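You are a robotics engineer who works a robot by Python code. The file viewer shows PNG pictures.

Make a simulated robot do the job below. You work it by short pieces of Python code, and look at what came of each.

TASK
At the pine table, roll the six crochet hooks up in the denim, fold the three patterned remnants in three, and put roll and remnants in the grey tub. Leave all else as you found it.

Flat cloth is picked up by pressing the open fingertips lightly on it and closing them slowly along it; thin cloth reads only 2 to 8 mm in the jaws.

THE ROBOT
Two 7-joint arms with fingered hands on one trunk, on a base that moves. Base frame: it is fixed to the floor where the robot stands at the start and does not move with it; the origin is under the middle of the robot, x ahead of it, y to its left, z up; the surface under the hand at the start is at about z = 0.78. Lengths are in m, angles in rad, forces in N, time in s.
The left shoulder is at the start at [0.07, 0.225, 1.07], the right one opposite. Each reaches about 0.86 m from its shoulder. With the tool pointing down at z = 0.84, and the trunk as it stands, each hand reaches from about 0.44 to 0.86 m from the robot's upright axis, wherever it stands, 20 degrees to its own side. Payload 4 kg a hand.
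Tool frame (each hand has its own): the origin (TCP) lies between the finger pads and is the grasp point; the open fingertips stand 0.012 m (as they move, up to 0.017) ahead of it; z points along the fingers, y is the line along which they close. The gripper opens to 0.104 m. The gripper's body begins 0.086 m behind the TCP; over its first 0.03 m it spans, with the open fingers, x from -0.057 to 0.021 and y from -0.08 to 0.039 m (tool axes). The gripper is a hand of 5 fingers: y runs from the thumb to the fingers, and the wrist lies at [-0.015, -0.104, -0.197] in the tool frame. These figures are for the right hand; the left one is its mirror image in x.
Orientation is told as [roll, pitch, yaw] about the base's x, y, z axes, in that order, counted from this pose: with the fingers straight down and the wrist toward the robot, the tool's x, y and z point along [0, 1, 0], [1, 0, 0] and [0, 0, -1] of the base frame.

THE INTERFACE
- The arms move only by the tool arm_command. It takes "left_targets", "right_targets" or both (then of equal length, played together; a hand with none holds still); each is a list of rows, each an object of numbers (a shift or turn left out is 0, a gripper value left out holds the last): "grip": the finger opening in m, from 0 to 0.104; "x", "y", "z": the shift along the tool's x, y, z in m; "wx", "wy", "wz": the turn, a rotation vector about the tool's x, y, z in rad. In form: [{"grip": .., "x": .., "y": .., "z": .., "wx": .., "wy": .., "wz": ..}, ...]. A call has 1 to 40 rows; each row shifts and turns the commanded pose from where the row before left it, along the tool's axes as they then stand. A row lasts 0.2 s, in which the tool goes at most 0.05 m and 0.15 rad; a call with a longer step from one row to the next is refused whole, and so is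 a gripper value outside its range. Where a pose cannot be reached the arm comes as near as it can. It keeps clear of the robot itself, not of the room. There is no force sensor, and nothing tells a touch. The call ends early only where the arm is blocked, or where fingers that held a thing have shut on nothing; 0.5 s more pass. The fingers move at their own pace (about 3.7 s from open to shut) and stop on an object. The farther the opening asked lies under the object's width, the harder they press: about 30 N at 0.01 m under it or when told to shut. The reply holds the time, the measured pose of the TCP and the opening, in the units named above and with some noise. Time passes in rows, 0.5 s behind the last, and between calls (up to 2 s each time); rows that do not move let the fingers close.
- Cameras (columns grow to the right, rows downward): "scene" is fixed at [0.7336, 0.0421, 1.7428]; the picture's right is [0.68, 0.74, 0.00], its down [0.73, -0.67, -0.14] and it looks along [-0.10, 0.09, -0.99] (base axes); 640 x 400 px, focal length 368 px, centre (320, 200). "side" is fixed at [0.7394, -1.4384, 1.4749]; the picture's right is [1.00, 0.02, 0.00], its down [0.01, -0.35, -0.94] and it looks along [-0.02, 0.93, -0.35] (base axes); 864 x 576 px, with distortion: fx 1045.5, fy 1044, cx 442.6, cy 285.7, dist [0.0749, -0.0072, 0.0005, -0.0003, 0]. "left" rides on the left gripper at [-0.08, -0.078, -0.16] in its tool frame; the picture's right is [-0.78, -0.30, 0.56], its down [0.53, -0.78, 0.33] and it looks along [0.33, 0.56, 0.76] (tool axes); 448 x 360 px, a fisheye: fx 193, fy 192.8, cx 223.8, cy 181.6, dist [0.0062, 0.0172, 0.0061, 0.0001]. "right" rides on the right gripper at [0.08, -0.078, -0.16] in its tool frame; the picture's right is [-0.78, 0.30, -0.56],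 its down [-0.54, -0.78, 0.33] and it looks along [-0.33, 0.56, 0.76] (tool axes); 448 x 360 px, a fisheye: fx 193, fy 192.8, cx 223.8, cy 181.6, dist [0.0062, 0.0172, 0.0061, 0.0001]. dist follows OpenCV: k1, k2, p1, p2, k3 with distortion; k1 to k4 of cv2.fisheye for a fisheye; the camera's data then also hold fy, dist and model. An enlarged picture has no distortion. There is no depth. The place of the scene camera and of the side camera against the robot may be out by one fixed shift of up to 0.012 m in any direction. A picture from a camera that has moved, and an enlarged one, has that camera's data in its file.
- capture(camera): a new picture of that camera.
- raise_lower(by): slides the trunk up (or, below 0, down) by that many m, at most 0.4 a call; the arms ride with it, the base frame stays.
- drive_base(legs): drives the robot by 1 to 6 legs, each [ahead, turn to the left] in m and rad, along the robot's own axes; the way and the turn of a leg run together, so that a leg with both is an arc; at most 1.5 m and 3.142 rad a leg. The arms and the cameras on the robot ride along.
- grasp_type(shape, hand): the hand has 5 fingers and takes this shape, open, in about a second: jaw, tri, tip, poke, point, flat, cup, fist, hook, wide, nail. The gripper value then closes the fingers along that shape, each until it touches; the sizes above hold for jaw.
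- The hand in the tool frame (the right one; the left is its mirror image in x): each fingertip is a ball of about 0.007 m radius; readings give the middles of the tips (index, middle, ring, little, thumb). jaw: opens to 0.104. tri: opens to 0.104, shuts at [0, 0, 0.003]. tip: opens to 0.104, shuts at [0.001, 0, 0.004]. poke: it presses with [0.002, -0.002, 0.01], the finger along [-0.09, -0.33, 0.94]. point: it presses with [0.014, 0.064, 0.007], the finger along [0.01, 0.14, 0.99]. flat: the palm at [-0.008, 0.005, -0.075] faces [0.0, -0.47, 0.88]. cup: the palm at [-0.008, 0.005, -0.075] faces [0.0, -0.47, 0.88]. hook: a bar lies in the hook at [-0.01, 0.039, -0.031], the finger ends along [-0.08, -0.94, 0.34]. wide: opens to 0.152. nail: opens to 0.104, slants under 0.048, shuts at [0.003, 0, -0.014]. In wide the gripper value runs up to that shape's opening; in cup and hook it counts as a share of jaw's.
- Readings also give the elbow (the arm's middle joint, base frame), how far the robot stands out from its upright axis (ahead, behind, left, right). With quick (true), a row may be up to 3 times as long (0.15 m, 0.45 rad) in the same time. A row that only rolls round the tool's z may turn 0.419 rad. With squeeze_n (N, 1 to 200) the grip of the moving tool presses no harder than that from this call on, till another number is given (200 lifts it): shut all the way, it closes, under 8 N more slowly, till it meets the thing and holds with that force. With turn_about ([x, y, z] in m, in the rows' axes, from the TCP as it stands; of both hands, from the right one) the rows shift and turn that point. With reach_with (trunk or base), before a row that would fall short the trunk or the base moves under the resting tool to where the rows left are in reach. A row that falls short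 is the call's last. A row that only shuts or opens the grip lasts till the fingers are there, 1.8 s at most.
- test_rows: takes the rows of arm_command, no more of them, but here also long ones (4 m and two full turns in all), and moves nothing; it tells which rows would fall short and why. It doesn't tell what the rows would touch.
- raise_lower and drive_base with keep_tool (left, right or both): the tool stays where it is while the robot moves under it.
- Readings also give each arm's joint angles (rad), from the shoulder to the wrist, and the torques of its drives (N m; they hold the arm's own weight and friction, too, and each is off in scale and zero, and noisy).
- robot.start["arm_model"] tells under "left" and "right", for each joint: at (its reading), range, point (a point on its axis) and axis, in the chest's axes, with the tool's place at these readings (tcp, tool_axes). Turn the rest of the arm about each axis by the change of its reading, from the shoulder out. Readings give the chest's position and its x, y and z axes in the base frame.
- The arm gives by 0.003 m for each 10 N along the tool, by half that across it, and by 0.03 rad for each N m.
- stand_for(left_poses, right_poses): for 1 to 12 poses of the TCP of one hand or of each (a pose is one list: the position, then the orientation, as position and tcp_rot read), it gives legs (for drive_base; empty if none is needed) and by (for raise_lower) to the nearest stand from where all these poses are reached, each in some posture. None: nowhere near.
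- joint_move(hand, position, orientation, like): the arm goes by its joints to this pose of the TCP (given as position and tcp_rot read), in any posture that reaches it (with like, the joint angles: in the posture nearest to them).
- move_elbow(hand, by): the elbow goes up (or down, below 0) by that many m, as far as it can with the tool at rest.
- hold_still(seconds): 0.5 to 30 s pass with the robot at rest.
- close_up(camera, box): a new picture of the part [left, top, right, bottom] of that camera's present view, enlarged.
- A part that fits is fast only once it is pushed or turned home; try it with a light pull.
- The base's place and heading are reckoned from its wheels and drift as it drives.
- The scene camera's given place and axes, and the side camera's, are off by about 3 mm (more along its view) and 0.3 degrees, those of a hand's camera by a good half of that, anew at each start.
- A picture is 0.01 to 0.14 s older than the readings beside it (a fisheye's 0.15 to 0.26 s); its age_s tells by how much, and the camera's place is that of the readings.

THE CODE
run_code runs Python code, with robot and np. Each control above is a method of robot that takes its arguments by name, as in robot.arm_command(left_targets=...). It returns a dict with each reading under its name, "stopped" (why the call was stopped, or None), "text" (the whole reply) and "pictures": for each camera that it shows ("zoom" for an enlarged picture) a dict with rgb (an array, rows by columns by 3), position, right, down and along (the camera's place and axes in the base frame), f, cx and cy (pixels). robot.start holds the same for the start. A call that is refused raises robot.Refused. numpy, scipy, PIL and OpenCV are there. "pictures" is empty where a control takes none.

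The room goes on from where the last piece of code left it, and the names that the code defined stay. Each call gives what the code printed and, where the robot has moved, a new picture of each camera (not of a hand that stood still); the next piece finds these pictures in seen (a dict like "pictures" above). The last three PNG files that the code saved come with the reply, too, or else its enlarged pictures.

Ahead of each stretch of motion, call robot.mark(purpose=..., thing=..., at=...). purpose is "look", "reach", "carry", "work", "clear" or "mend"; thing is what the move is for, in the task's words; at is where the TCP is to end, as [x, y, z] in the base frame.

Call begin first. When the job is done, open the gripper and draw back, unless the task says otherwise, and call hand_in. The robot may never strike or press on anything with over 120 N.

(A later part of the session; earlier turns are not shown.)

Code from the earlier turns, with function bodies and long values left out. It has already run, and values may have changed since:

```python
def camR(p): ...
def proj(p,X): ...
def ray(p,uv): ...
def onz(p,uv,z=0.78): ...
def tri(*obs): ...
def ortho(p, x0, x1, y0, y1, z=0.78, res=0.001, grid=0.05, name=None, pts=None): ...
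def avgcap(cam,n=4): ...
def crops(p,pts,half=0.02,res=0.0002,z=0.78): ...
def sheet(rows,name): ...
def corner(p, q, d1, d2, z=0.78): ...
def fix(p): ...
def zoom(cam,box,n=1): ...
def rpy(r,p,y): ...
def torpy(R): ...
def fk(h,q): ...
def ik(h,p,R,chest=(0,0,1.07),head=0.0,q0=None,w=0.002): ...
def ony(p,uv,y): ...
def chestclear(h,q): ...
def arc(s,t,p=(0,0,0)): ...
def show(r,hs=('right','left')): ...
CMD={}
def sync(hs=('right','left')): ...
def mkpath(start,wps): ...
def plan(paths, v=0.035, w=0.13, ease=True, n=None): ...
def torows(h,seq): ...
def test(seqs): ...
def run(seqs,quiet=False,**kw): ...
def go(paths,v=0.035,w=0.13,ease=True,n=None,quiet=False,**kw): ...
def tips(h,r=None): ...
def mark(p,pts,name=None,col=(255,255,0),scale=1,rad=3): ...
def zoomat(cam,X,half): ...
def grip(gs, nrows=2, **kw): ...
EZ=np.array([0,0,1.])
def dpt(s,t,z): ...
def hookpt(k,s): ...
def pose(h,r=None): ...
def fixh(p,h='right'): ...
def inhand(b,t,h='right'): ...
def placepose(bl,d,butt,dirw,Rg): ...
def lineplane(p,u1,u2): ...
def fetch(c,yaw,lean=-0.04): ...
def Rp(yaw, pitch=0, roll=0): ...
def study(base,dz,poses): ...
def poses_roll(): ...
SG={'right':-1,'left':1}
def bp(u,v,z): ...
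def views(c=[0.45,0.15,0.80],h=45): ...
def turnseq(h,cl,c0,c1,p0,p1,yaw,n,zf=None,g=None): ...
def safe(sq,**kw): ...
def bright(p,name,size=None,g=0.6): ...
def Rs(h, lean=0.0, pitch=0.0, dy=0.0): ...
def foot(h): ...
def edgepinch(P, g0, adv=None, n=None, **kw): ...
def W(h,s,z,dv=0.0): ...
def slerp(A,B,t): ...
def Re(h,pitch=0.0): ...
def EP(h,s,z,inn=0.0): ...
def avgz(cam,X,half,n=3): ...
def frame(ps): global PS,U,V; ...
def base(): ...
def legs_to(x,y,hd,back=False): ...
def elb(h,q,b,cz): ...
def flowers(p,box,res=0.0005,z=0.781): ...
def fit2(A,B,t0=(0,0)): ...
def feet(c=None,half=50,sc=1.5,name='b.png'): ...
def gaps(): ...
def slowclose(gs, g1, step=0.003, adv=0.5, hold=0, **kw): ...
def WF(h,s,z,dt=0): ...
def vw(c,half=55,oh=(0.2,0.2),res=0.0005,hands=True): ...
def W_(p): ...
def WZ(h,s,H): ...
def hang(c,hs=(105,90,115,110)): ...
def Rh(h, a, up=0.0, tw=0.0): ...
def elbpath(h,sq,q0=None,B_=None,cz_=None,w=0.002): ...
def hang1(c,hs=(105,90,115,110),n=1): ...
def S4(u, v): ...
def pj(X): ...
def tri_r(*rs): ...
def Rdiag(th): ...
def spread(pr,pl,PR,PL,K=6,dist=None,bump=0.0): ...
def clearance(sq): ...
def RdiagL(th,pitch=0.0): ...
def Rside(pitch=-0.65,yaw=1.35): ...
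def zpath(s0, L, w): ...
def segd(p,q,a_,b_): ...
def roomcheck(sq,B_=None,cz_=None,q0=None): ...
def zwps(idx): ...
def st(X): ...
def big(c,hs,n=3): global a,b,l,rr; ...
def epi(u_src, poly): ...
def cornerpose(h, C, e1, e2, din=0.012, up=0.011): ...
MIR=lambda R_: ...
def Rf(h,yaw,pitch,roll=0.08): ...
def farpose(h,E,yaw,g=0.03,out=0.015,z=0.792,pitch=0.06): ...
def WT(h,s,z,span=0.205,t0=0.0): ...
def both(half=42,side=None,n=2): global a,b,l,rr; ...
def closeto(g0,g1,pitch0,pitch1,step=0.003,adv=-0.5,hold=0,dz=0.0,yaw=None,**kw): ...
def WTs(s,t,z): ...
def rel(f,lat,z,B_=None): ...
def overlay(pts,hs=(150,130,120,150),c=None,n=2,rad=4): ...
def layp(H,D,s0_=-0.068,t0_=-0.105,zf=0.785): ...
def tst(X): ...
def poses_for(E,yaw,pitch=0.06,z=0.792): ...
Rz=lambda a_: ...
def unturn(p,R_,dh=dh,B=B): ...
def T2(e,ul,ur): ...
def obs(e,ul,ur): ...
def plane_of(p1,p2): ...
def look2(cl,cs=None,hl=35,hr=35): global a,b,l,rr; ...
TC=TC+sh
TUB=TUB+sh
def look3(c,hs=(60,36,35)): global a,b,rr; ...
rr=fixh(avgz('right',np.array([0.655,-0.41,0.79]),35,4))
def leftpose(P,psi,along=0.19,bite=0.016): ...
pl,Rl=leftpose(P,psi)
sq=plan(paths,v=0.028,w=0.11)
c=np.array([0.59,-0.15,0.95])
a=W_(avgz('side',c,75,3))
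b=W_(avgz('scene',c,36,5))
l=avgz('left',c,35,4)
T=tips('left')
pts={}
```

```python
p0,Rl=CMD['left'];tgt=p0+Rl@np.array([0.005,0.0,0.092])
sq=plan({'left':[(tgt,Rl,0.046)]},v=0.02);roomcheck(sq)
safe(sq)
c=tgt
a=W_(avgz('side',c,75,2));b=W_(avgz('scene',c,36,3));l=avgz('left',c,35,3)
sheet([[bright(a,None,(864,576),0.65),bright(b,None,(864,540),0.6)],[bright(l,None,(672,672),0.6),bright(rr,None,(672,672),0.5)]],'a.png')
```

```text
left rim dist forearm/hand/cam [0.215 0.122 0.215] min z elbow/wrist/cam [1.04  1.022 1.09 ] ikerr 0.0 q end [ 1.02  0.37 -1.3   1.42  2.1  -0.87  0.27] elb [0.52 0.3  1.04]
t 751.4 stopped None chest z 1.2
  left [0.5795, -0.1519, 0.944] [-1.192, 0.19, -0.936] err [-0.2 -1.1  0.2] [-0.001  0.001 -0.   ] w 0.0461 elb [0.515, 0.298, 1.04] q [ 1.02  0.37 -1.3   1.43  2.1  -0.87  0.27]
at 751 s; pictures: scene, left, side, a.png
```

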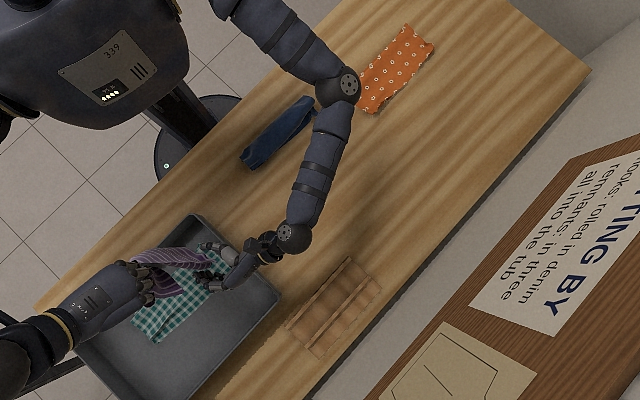

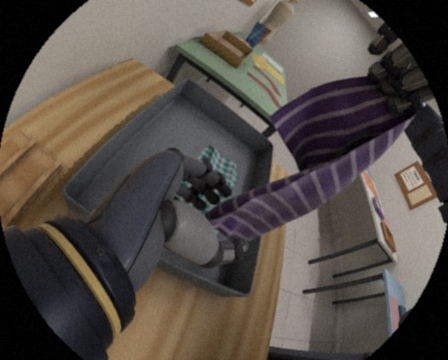

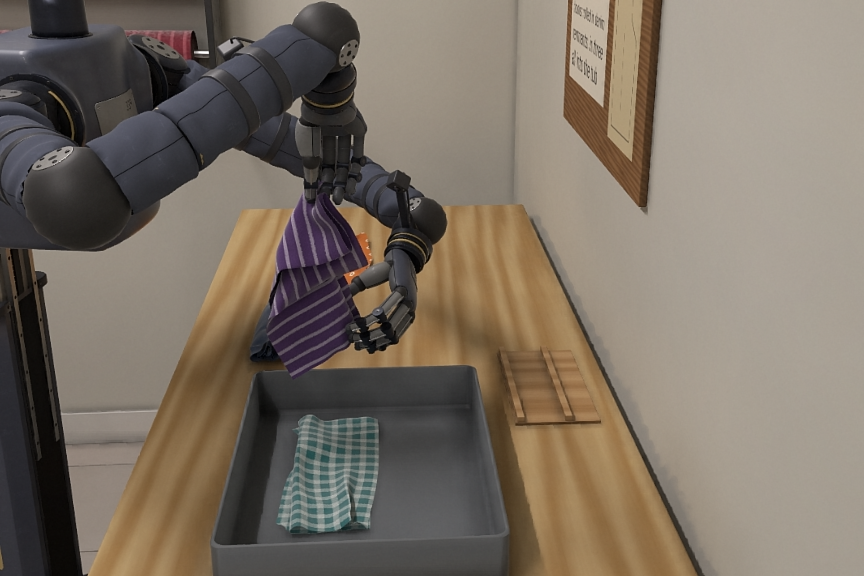

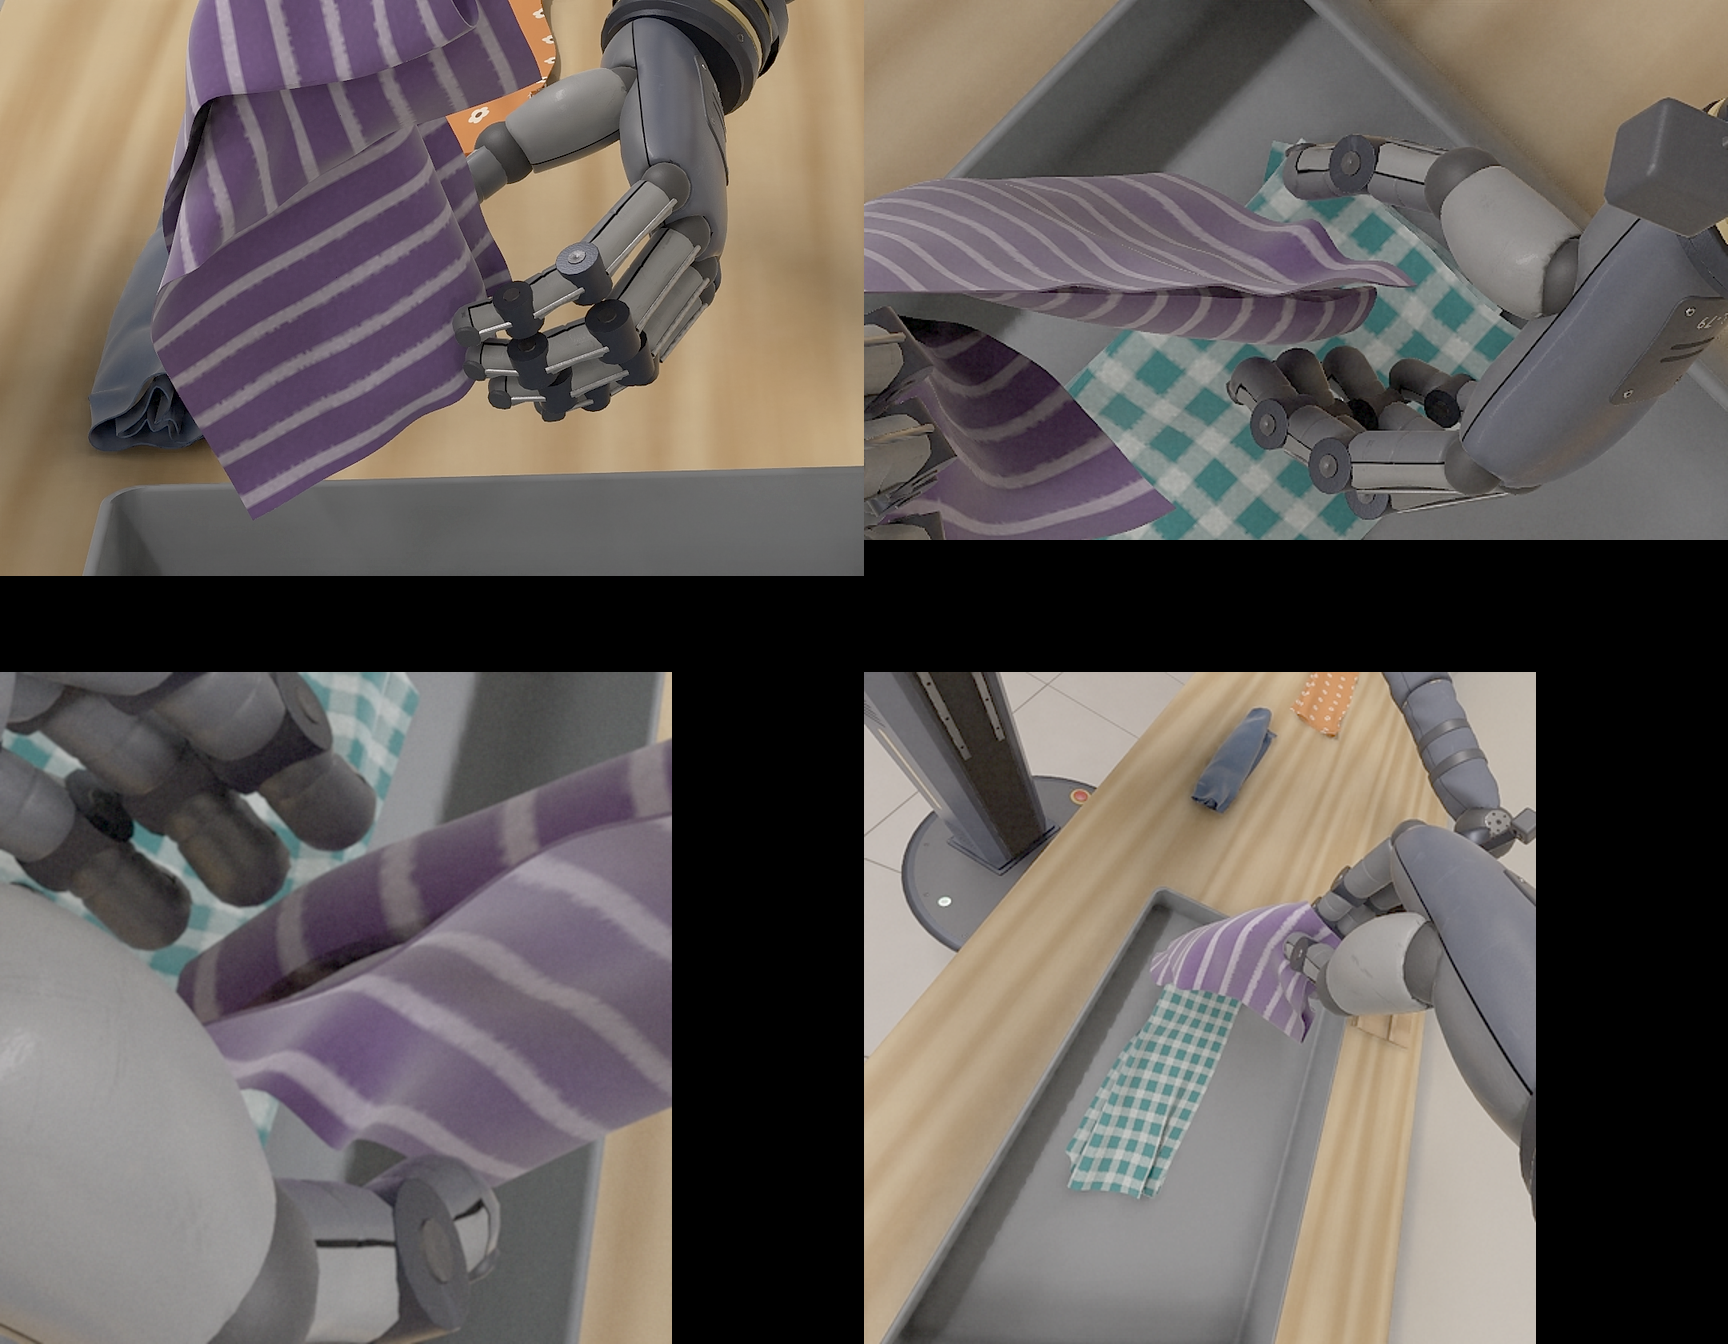

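```python
p0,Rl=CMD['left'];p1=p0+Rl@np.array([0,0.003,0.003])
seq={'left':[(p0+(p1-p0)*min(1,(i+1)/3),Rl,float(max(0,0.046-0.006*(i+1)))) for i in range(9)]}
run(seq);gaps()
c=p1
a=W_(avgz('side',c,75,2));b=W_(avgz('scene',c,36,3));l=avgz('left',c,35,3)
sheet([[bright(a,None,(864,576),0.65),bright(b,None,(864,540),0.6)],[bright(l,None,(672,672),0.6),bright(rr,None,(672,672),0.5)]],'a.png')
```

```text
t 754.4 stopped None chest z 1.2
  left [0.5789, -0.1553, 0.9425] [-1.192, 0.19, -0.936] err [-0.2 -0.7  0.3] [-0.001  0.001 -0.   ] w 0.0081 elb [0.516, 0.296, 1.039] q [ 1.02  0.36 -1.3   1.42  2.1  -0.86  0.27]
right i-t 0.0136 m-t 0.0157 w 0.0009
left i-t 0.0152 m-t 0.0169 w 0.0081
at 755 s; pictures: scene, left, side, a.png
```

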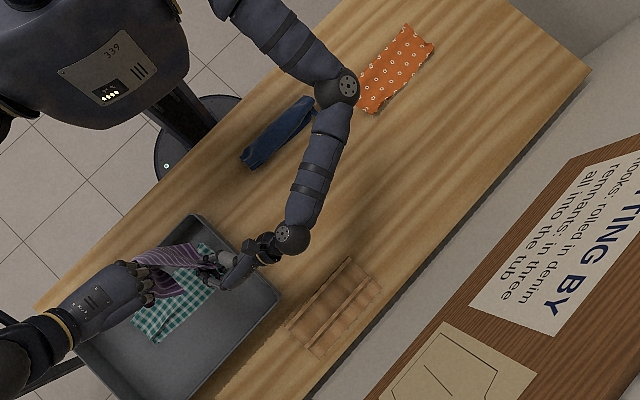

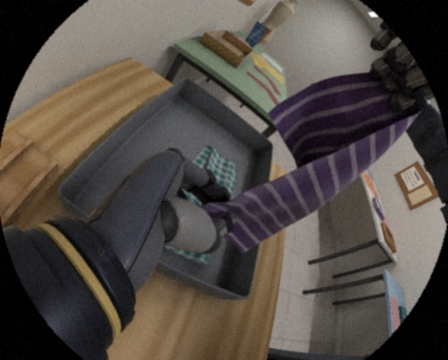

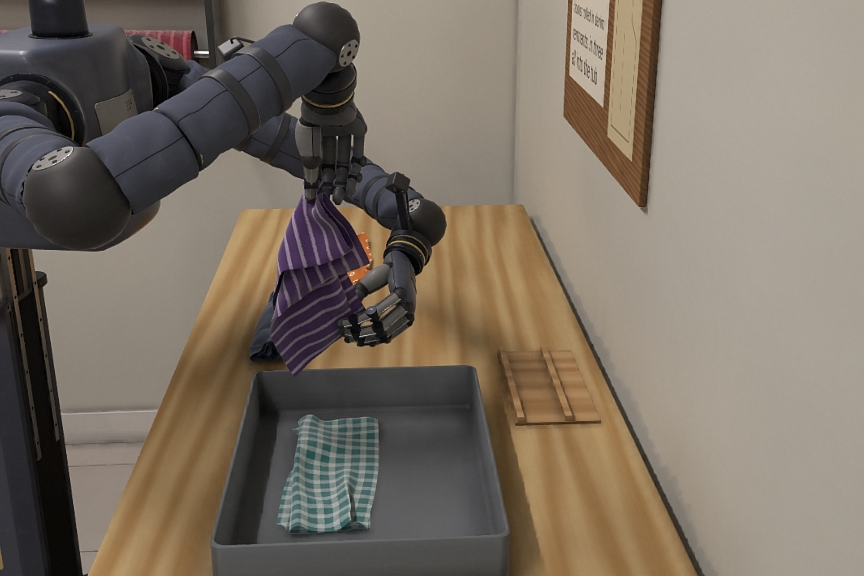

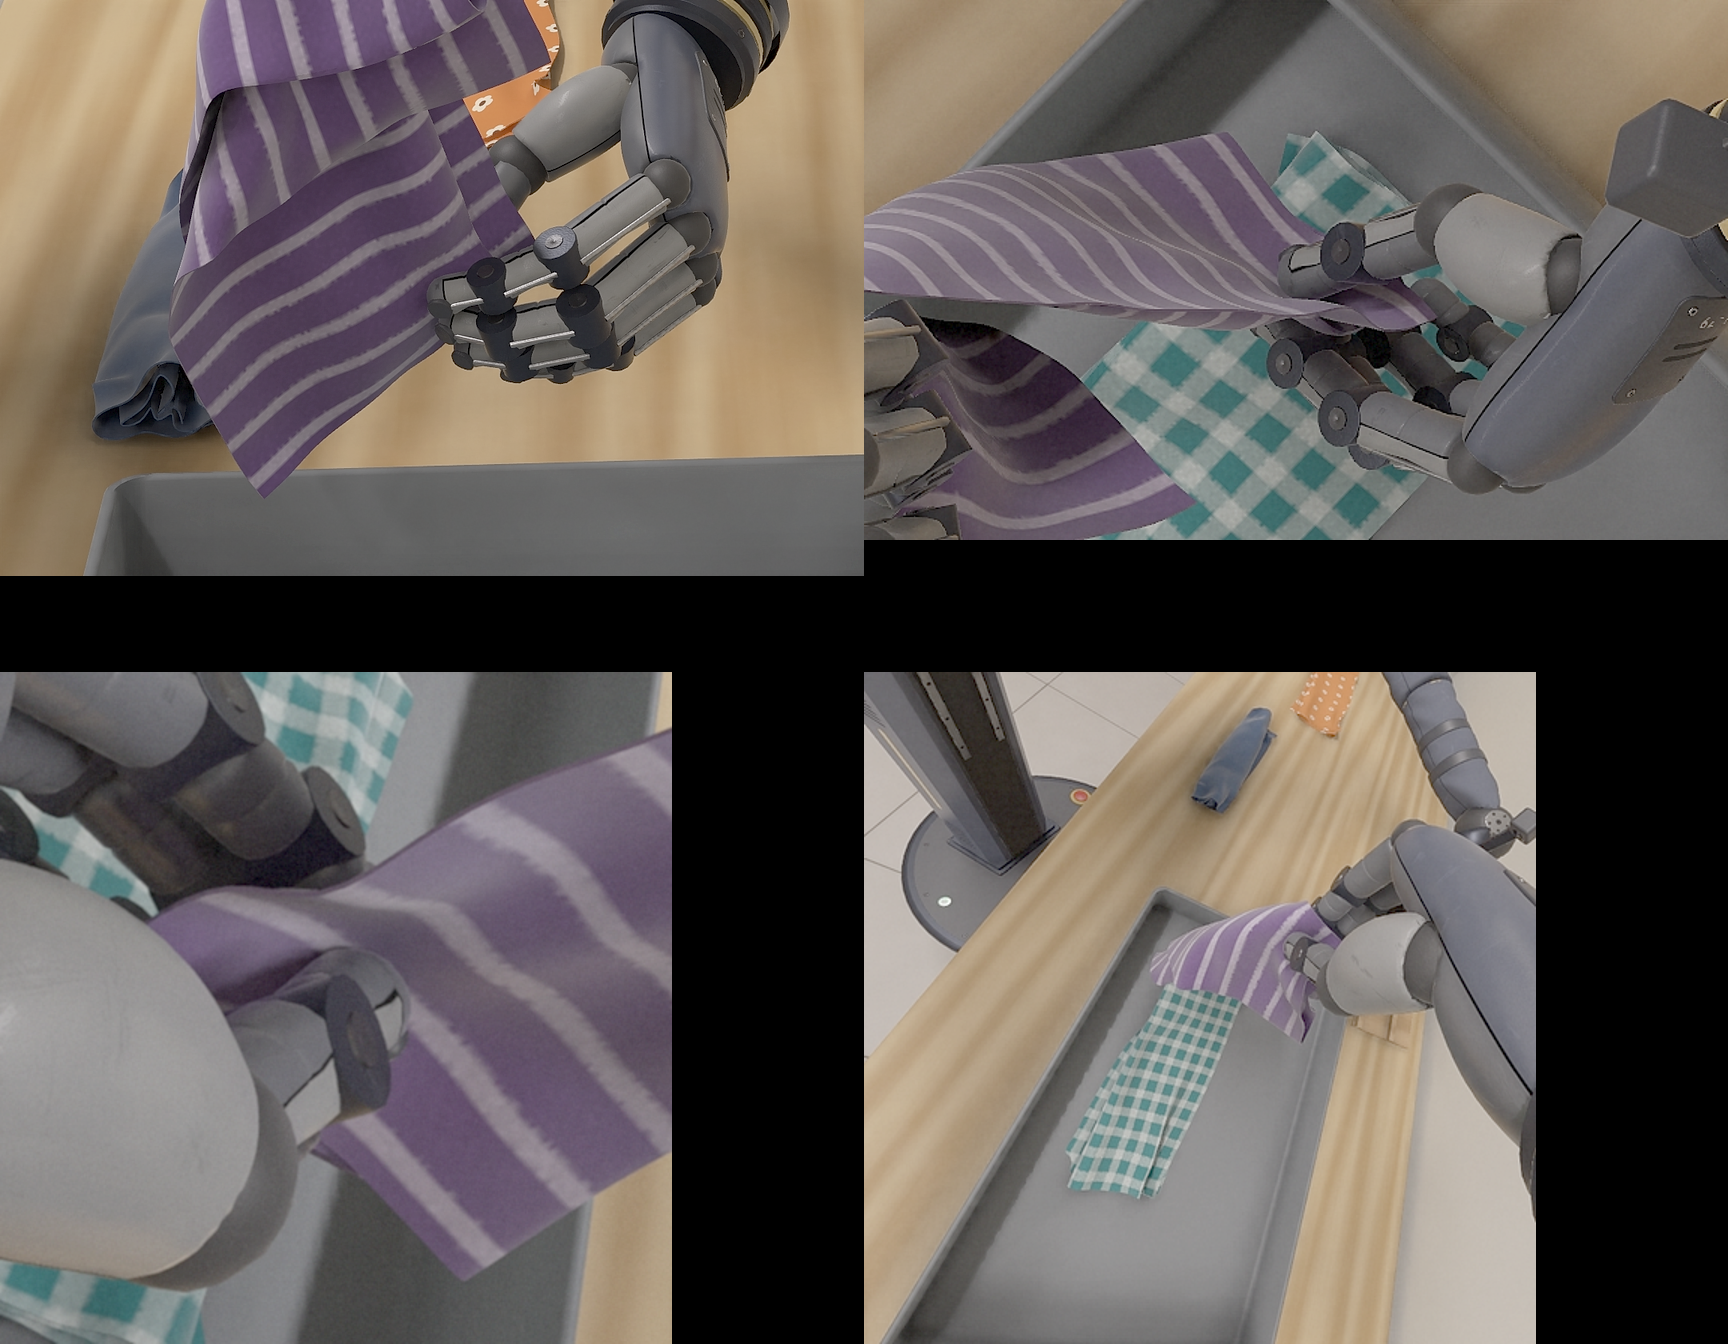

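```python
OFF=np.array([-0.003,0.002,-0.002]);sh=np.array([0.006,0.002,0]);TC=TC+sh;TUB=TUB+sh
pr,Rr=CMD['right'];pl,Rl=CMD['left'];L0=np.linalg.norm(pl-pr);d0=(pl-pr)/L0;M0=(pl+pr)/2;print(L0)
d1=np.array([-0.03,1,0]);d1/=np.linalg.norm(d1);M1=np.array([0.525,-0.272,0.975])
Rr1=Rf('right',0.03,0.15,0.12);Rl1=Rf('left',0.03,0.15,0.12)
ang=np.arccos(d0@d1);paths={'right':[],'left':[]}
for u in np.linspace(0,1,7)[1:]:
    d=(np.sin((1-u)*ang)*d0+np.sin(u*ang)*d1)/np.sin(ang);M=M0+(M1-M0)*u+EZ*0.012*np.sin(np.pi*u);L_=0.193-0.007*np.sin(np.pi*u)
    paths['right'].append((M-d*L_/2,slerp(Rr,Rr1,u),None));paths['left'].append((M+d*L_/2,slerp(Rl,Rl1,u),None))
sq=plan(paths,v=0.025,w=0.1);print(len(sq['right']));roomcheck(sq);print(clearance(sq));print([round(float(np.linalg.norm(x[0]-y[0])),3) for x,y in zip(sq['right'],sq['left'])]);print(test(sq))
```

```text
0.19674857051577274
17
right rim dist forearm/hand/cam [0.333 0.229 0.303] min z elbow/wrist/cam [1.199 1.182 1.153] ikerr 0.0 q end [ 1.32  1.58 -1.38  2.23  1.35 -1.04  0.63] elb [ 0.18 -0.56  1.2 ]
left rim dist forearm/hand/cam [0.218 0.124 0.218] min z elbow/wrist/cam [1.047 1.028 1.094] ikerr 0.0 q end [ 1.65 -0.08 -1.68  1.85  1.13 -1.58  2.11] elb [0.56 0.15 1.22]
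[0.177 0.171 0.166 0.164 0.163 0.165 0.167 0.17  0.175 0.18  0.182 0.162 0.141 0.121 0.1   0.081 0.072]
[0.195, 0.192, 0.19, 0.188, 0.187, 0.187, 0.186, 0.186, 0.186, 0.186, 0.187, 0.188, 0.189, 0.19, 0.191, 0.192, 0.193]
every row is in reach
left fingertips at the last pose, as now bent (base frame): [[0.532, -0.181, 0.97], [0.53, -0.165, 0.97], [0.526, -0.148, 0.971], [0.529, -0.131, 0.981], [0.52, -0.177, 0.977]]
right fingertips at the last pose, as now bent (base frame): [[0.54, -0.367, 0.968], [0.529, -0.379, 0.972], [0.53, -0.395, 0.97], [0.534, -0.412, 0.981], [0.529, -0.364, 0.975]]
at 755 s; pictures: scene, side
```

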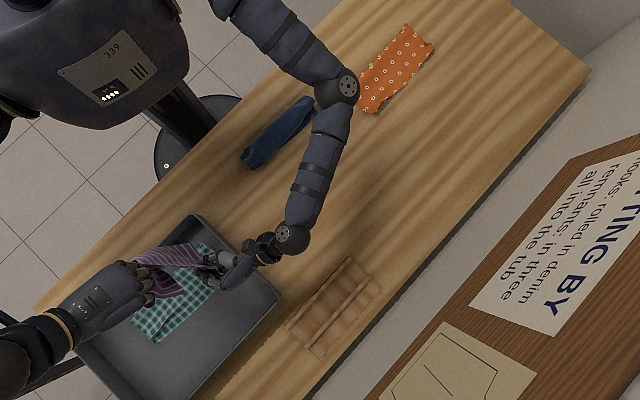

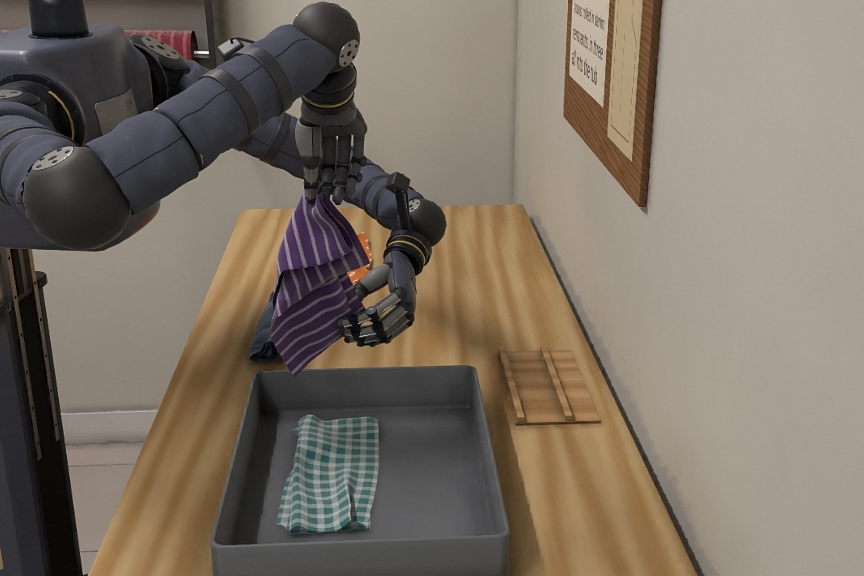

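```python
robot.mark(purpose='carry',thing='purple patterned remnant',at=[0.618,-0.37,0.822])
safe(sq);gaps()
big(np.array([0.54,-0.27,0.90]),(120,80,120,120))
```

```text
t 758.5 stopped None chest z 1.1994
  right [0.5278, -0.3687, 0.9747] [0.117, 0.147, 0.028] err [-0.1 -0.2 -0.3] [-0.003 -0.003 -0.002] w 0.0009 elb [0.182, -0.558, 1.2] q [ 1.3   1.59 -1.36  2.25  1.34 -1.04  0.64]
  left [0.5221, -0.1763, 0.9753] [-0.124, 0.15, 0.028] err [-0.  -0.8  0.3] [-0.004 -0.    -0.001] w 0.002 elb [0.558, 0.147, 1.231] q [ 1.67 -0.08 -1.7   1.86  1.14 -1.56  2.13]
right i-t 0.0136 m-t 0.0157 w 0.0009
left i-t 0.0136 m-t 0.0149 w 0.002
at 759 s; pictures: scene, right, left, side, a.png
```

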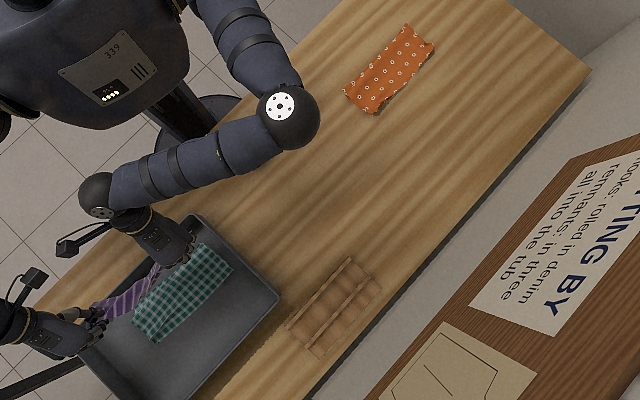

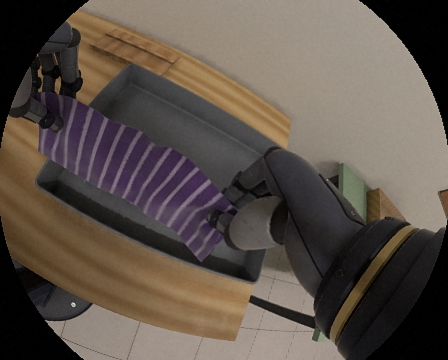

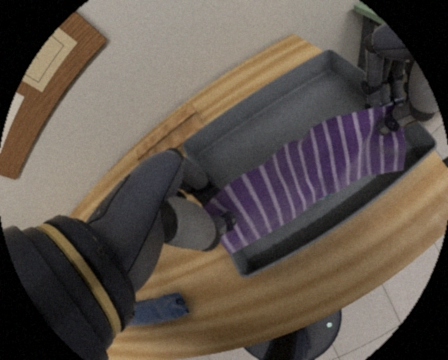

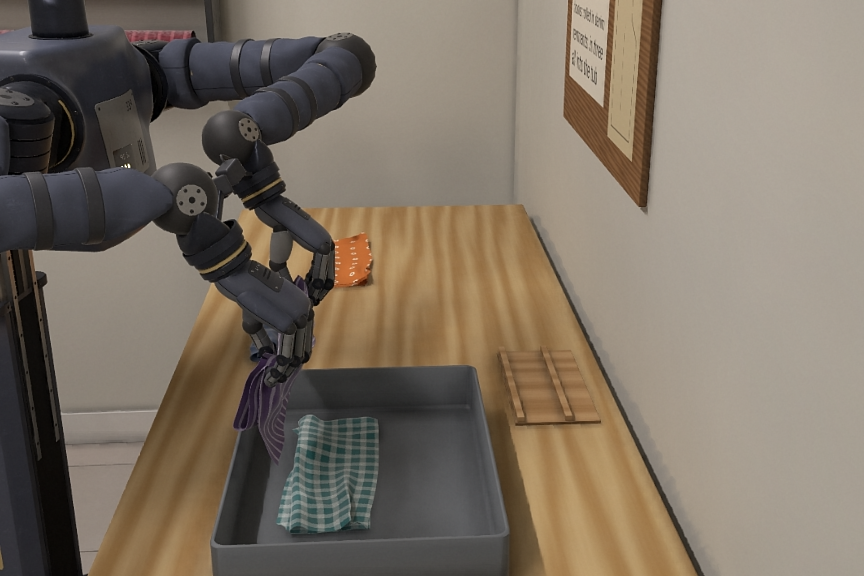

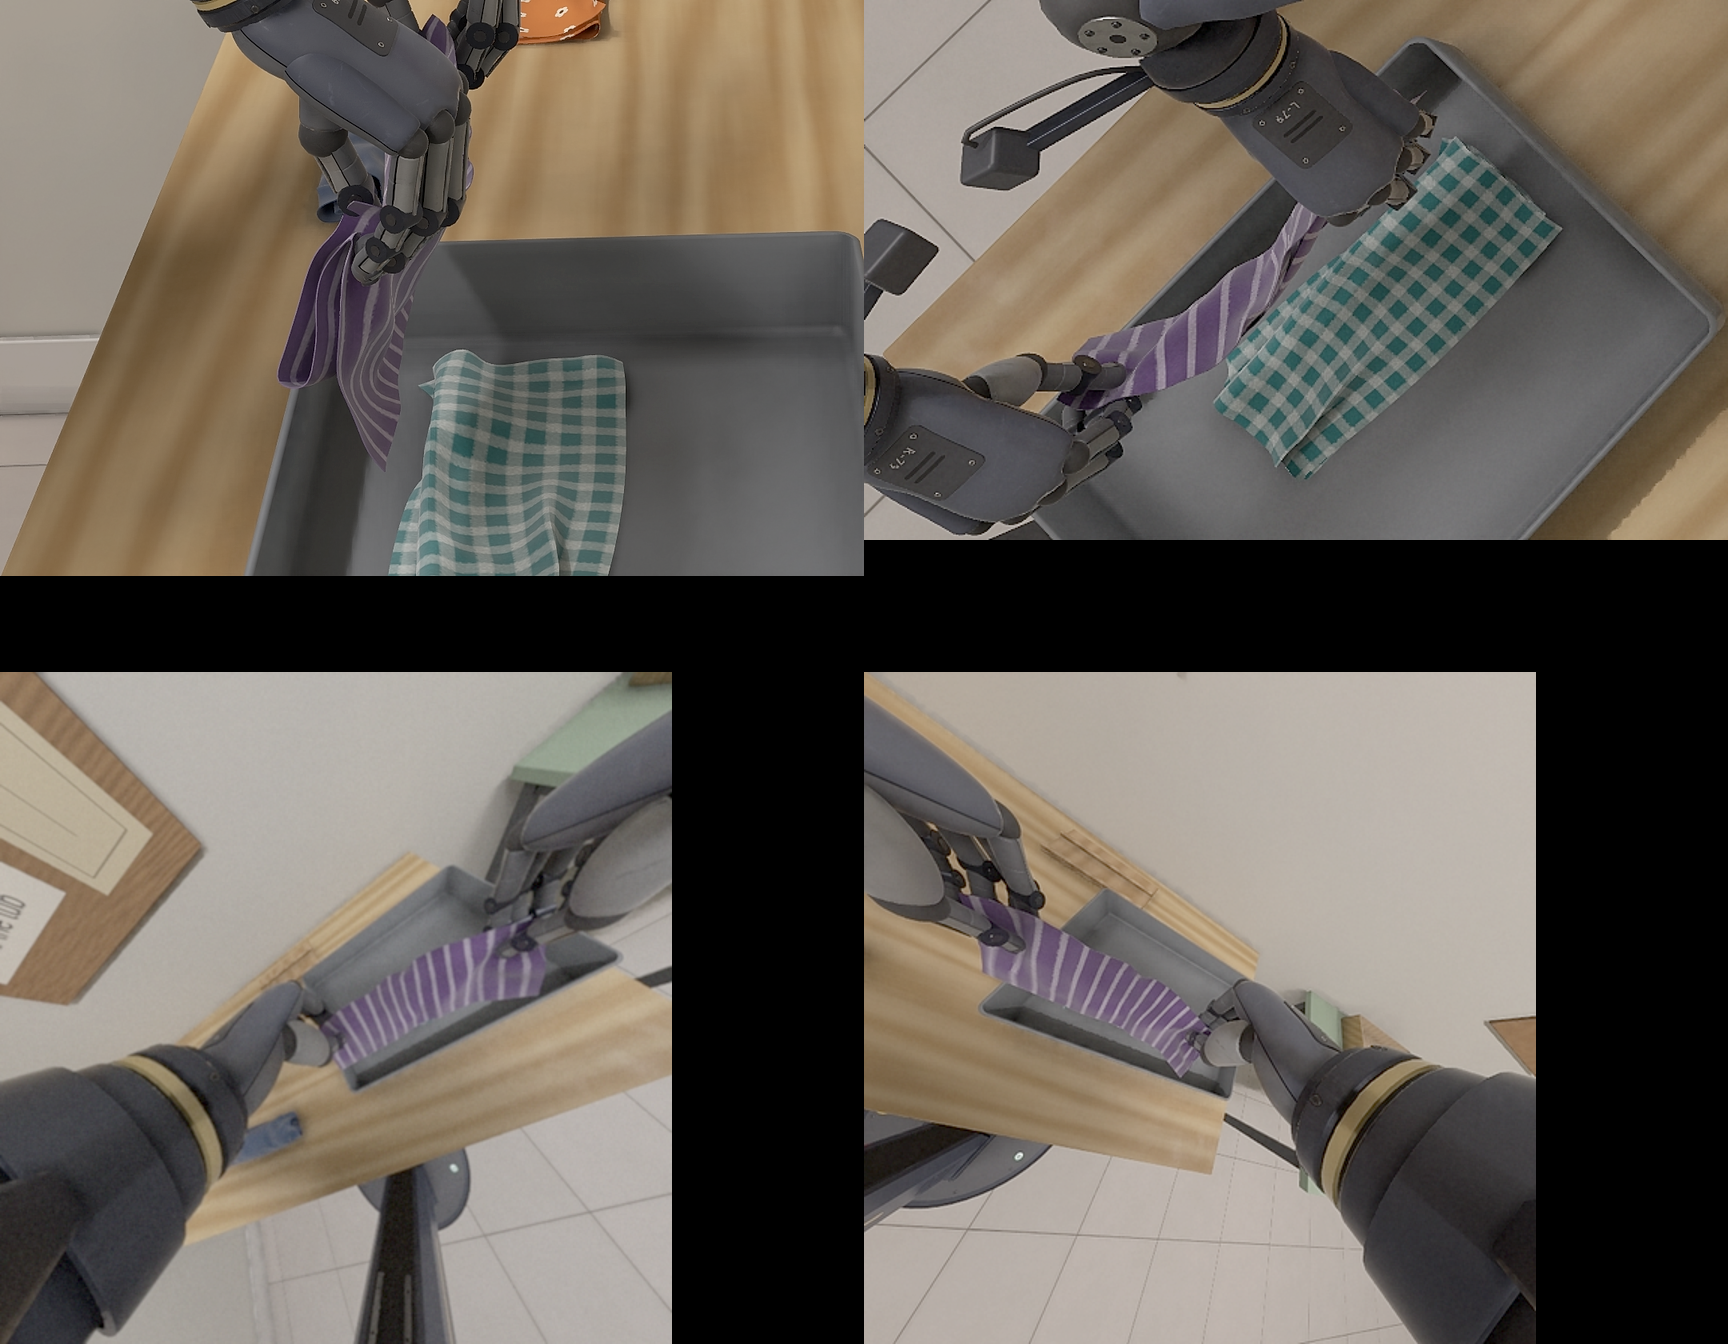

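```python
def two(x,z,pitch,yc=-0.272,span=0.193,yaw=0.03,roll=0.12):
    d=np.array([-np.sin(yaw),np.cos(yaw),0]);c=np.array([x,yc,z])
    return {h:(c+d*SG[h]*span/2,Rf(h,yaw,pitch,roll),None) for h in SG}
def twopath(L):
    W=[two(*x[:3],**(x[3] if len(x)>3 else {})) for x in L];return {h:[w[h] for w in W] for h in SG}
L=[(0.482,0.972,0.15,dict(yaw=0.06)),(0.456,0.955,0.18,dict(yaw=0.08)),(0.462,0.930,0.25,dict(yaw=0.08)),(0.52,0.898,0.4,dict(yaw=0.06)),(0.575,0.862,0.52,dict(yaw=0.04))]
sq=plan(twopath(L),v=0.02);print(len(sq['right']));roomcheck(sq);print(clearance(sq));print(test(sq))
```

```text
13
right rim dist forearm/hand/cam [0.25  0.157 0.231] min z elbow/wrist/cam [1.15  1.082 1.047] ikerr 0.0 q end [ 1.22  1.16 -1.48  1.73  1.43 -1.2   0.51] elb [ 0.31 -0.53  1.15]
left rim dist forearm/hand/cam [0.234 0.116 0.23 ] min z elbow/wrist/cam [1.144 1.082 1.047] ikerr 0.0 q end [ 1.41 -0.02 -1.75  1.44  1.29 -1.29  1.71] elb [0.56 0.17 1.14]
[0.072 0.072 0.072 0.072 0.072 0.072 0.072 0.072 0.072 0.072 0.072 0.072 0.072]
every row is in reach
left fingertips at the last pose, as now bent (base frame): [[0.578, -0.178, 0.853], [0.575, -0.165, 0.854], [0.57, -0.148, 0.858], [0.577, -0.131, 0.865], [0.57, -0.176, 0.863]]
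right fingertips at the last pose, as now bent (base frame): [[0.588, -0.367, 0.85], [0.579, -0.38, 0.859], [0.579, -0.396, 0.856], [0.587, -0.412, 0.865], [0.58, -0.364, 0.861]]
at 759 s; pictures: scene, side
```

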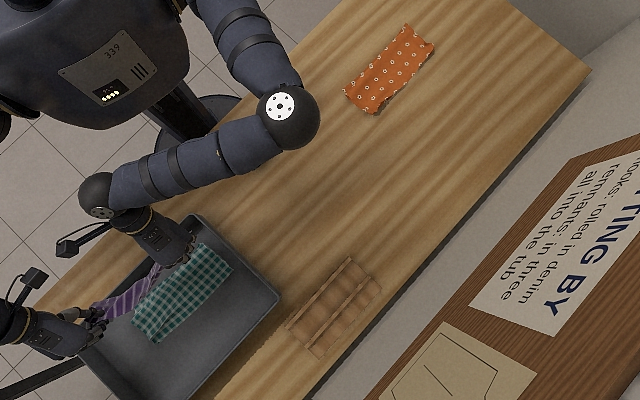

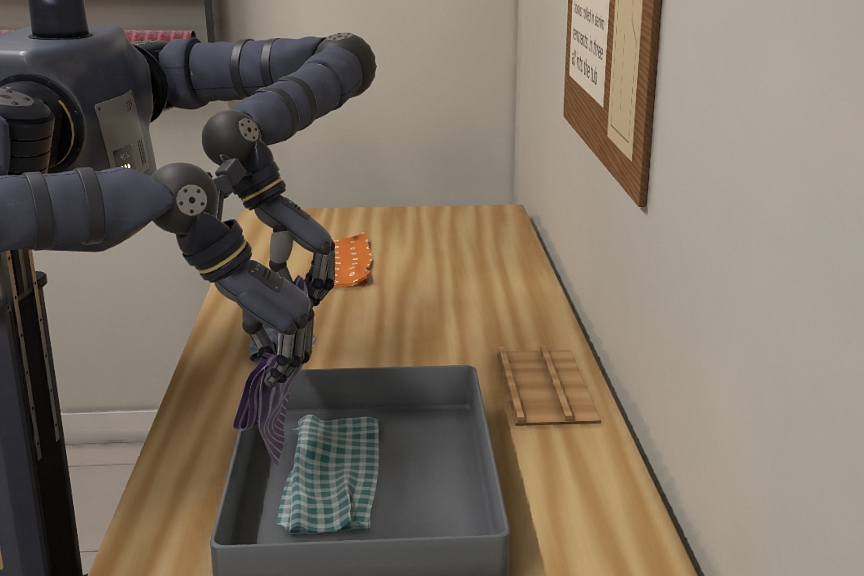

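```python
k=dict(yc=-0.277)
L=[(0.48,0.974,0.15,dict(yaw=0.06,**k)),(0.450,0.958,0.18,dict(yaw=0.08,**k)),(0.456,0.930,0.25,dict(yaw=0.08,**k)),(0.515,0.898,0.4,dict(yaw=0.06,**k)),(0.562,0.866,0.52,dict(yaw=0.04,**k))]
sq=plan(twopath(L),v=0.019)
safe(sq)
big(np.array([0.54,-0.27,0.84]),(110,80,120,120))
```

```text
t 762.0 stopped None chest z 1.1996
  right [0.5656, -0.3739, 0.8654] [0.115, 0.518, 0.037] err [-0.3 -0.5 -0.6] [-0.004 -0.002 -0.001] w 0.0009 elb [0.299, -0.54, 1.159] q [ 1.26  1.21 -1.53  1.79  1.43 -1.18  0.53]
  left [0.5581, -0.1812, 0.8663] [-0.122, 0.52, 0.035] err [-0.  -0.6  0.3] [-0.002 -0.    -0.004] w 0.002 elb [0.549, 0.168, 1.106] q [ 1.28 -0.02 -1.6   1.48  1.15 -1.44  1.7 ]
at 762 s; pictures: scene, right, left, side, a.png
```

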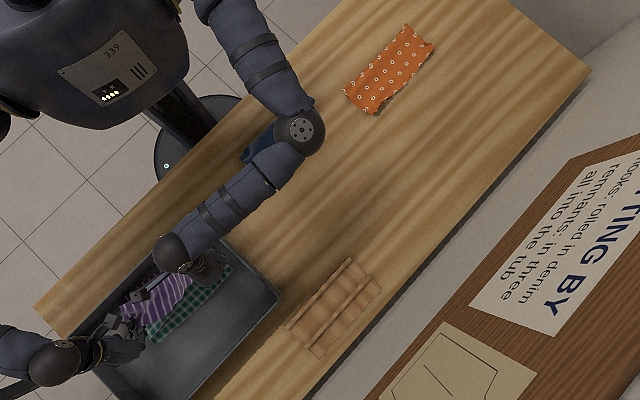

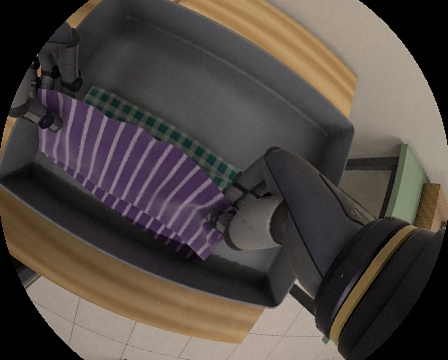

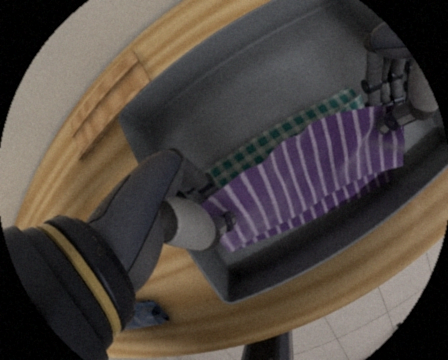

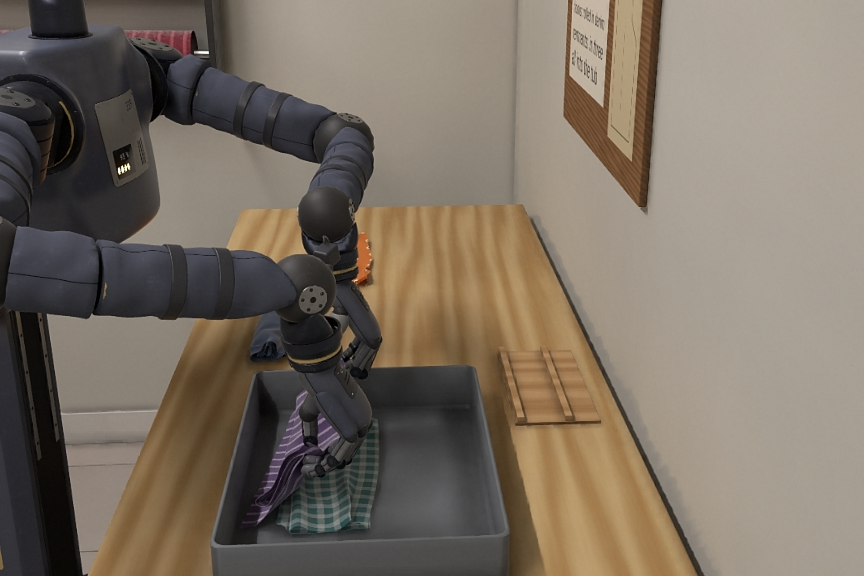

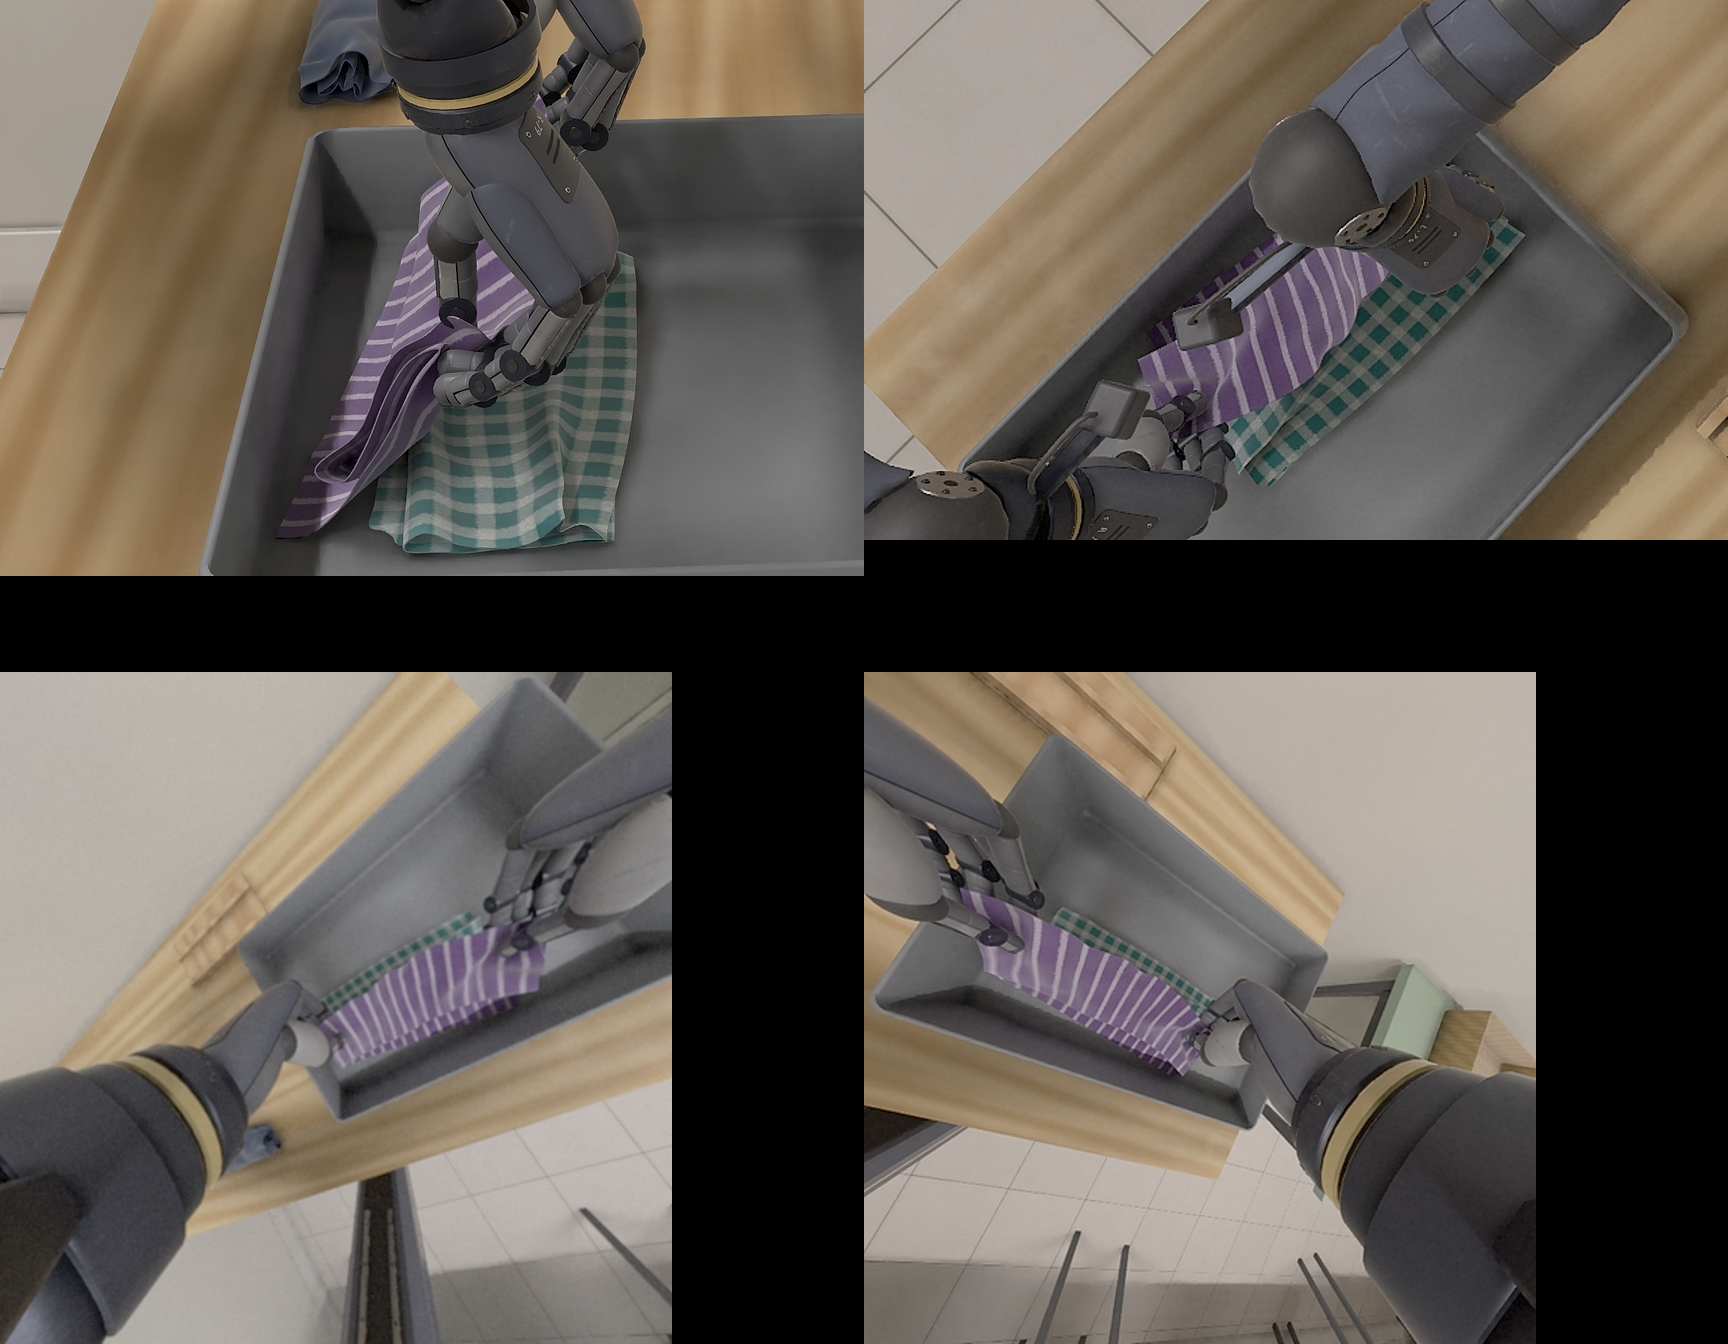

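```python
L=[(0.588,0.843,0.58,dict(yaw=0.035,**k)),(0.608,0.825,0.62,dict(yaw=0.03,**k))]
sq=plan(twopath(L),v=0.014);roomcheck(sq)
safe(sq)
big(np.array([0.57,-0.28,0.82]),(100,70,110,110))
```

```text
right rim dist forearm/hand/cam [0.216 0.125 0.201] min z elbow/wrist/cam [1.134 1.043 1.007] ikerr 0.0 q end [ 1.23  0.99 -1.55  1.45  1.5  -1.23  0.41] elb [ 0.36 -0.51  1.13]
left rim dist forearm/hand/cam [0.198 0.086 0.196] min z elbow/wrist/cam [1.088 1.043 1.007] ikerr 0.0 q end [ 1.22 -0.07 -1.58  1.15  1.24 -1.35  1.43] elb [0.54 0.15 1.09]
t 764.5 stopped None chest z 1.199
  right [0.6105, -0.3738, 0.8244] [0.117, 0.618, 0.03] err [-0.4 -0.3 -0.6] [-0.002 -0.002  0.002] w 0.0009 elb [0.358, -0.509, 1.133] q [ 1.22  1.   -1.54  1.47  1.48 -1.23  0.42]
  left [0.6051, -0.1804, 0.8261] [-0.127, 0.616, 0.03] err [-0.   0.1  1.1] [-0.006 -0.004  0.004] w 0.002 elb [0.542, 0.155, 1.09] q [ 1.23 -0.06 -1.59  1.17  1.24 -1.34  1.45]
at 765 s; pictures: scene, right, left, side, a.png
```

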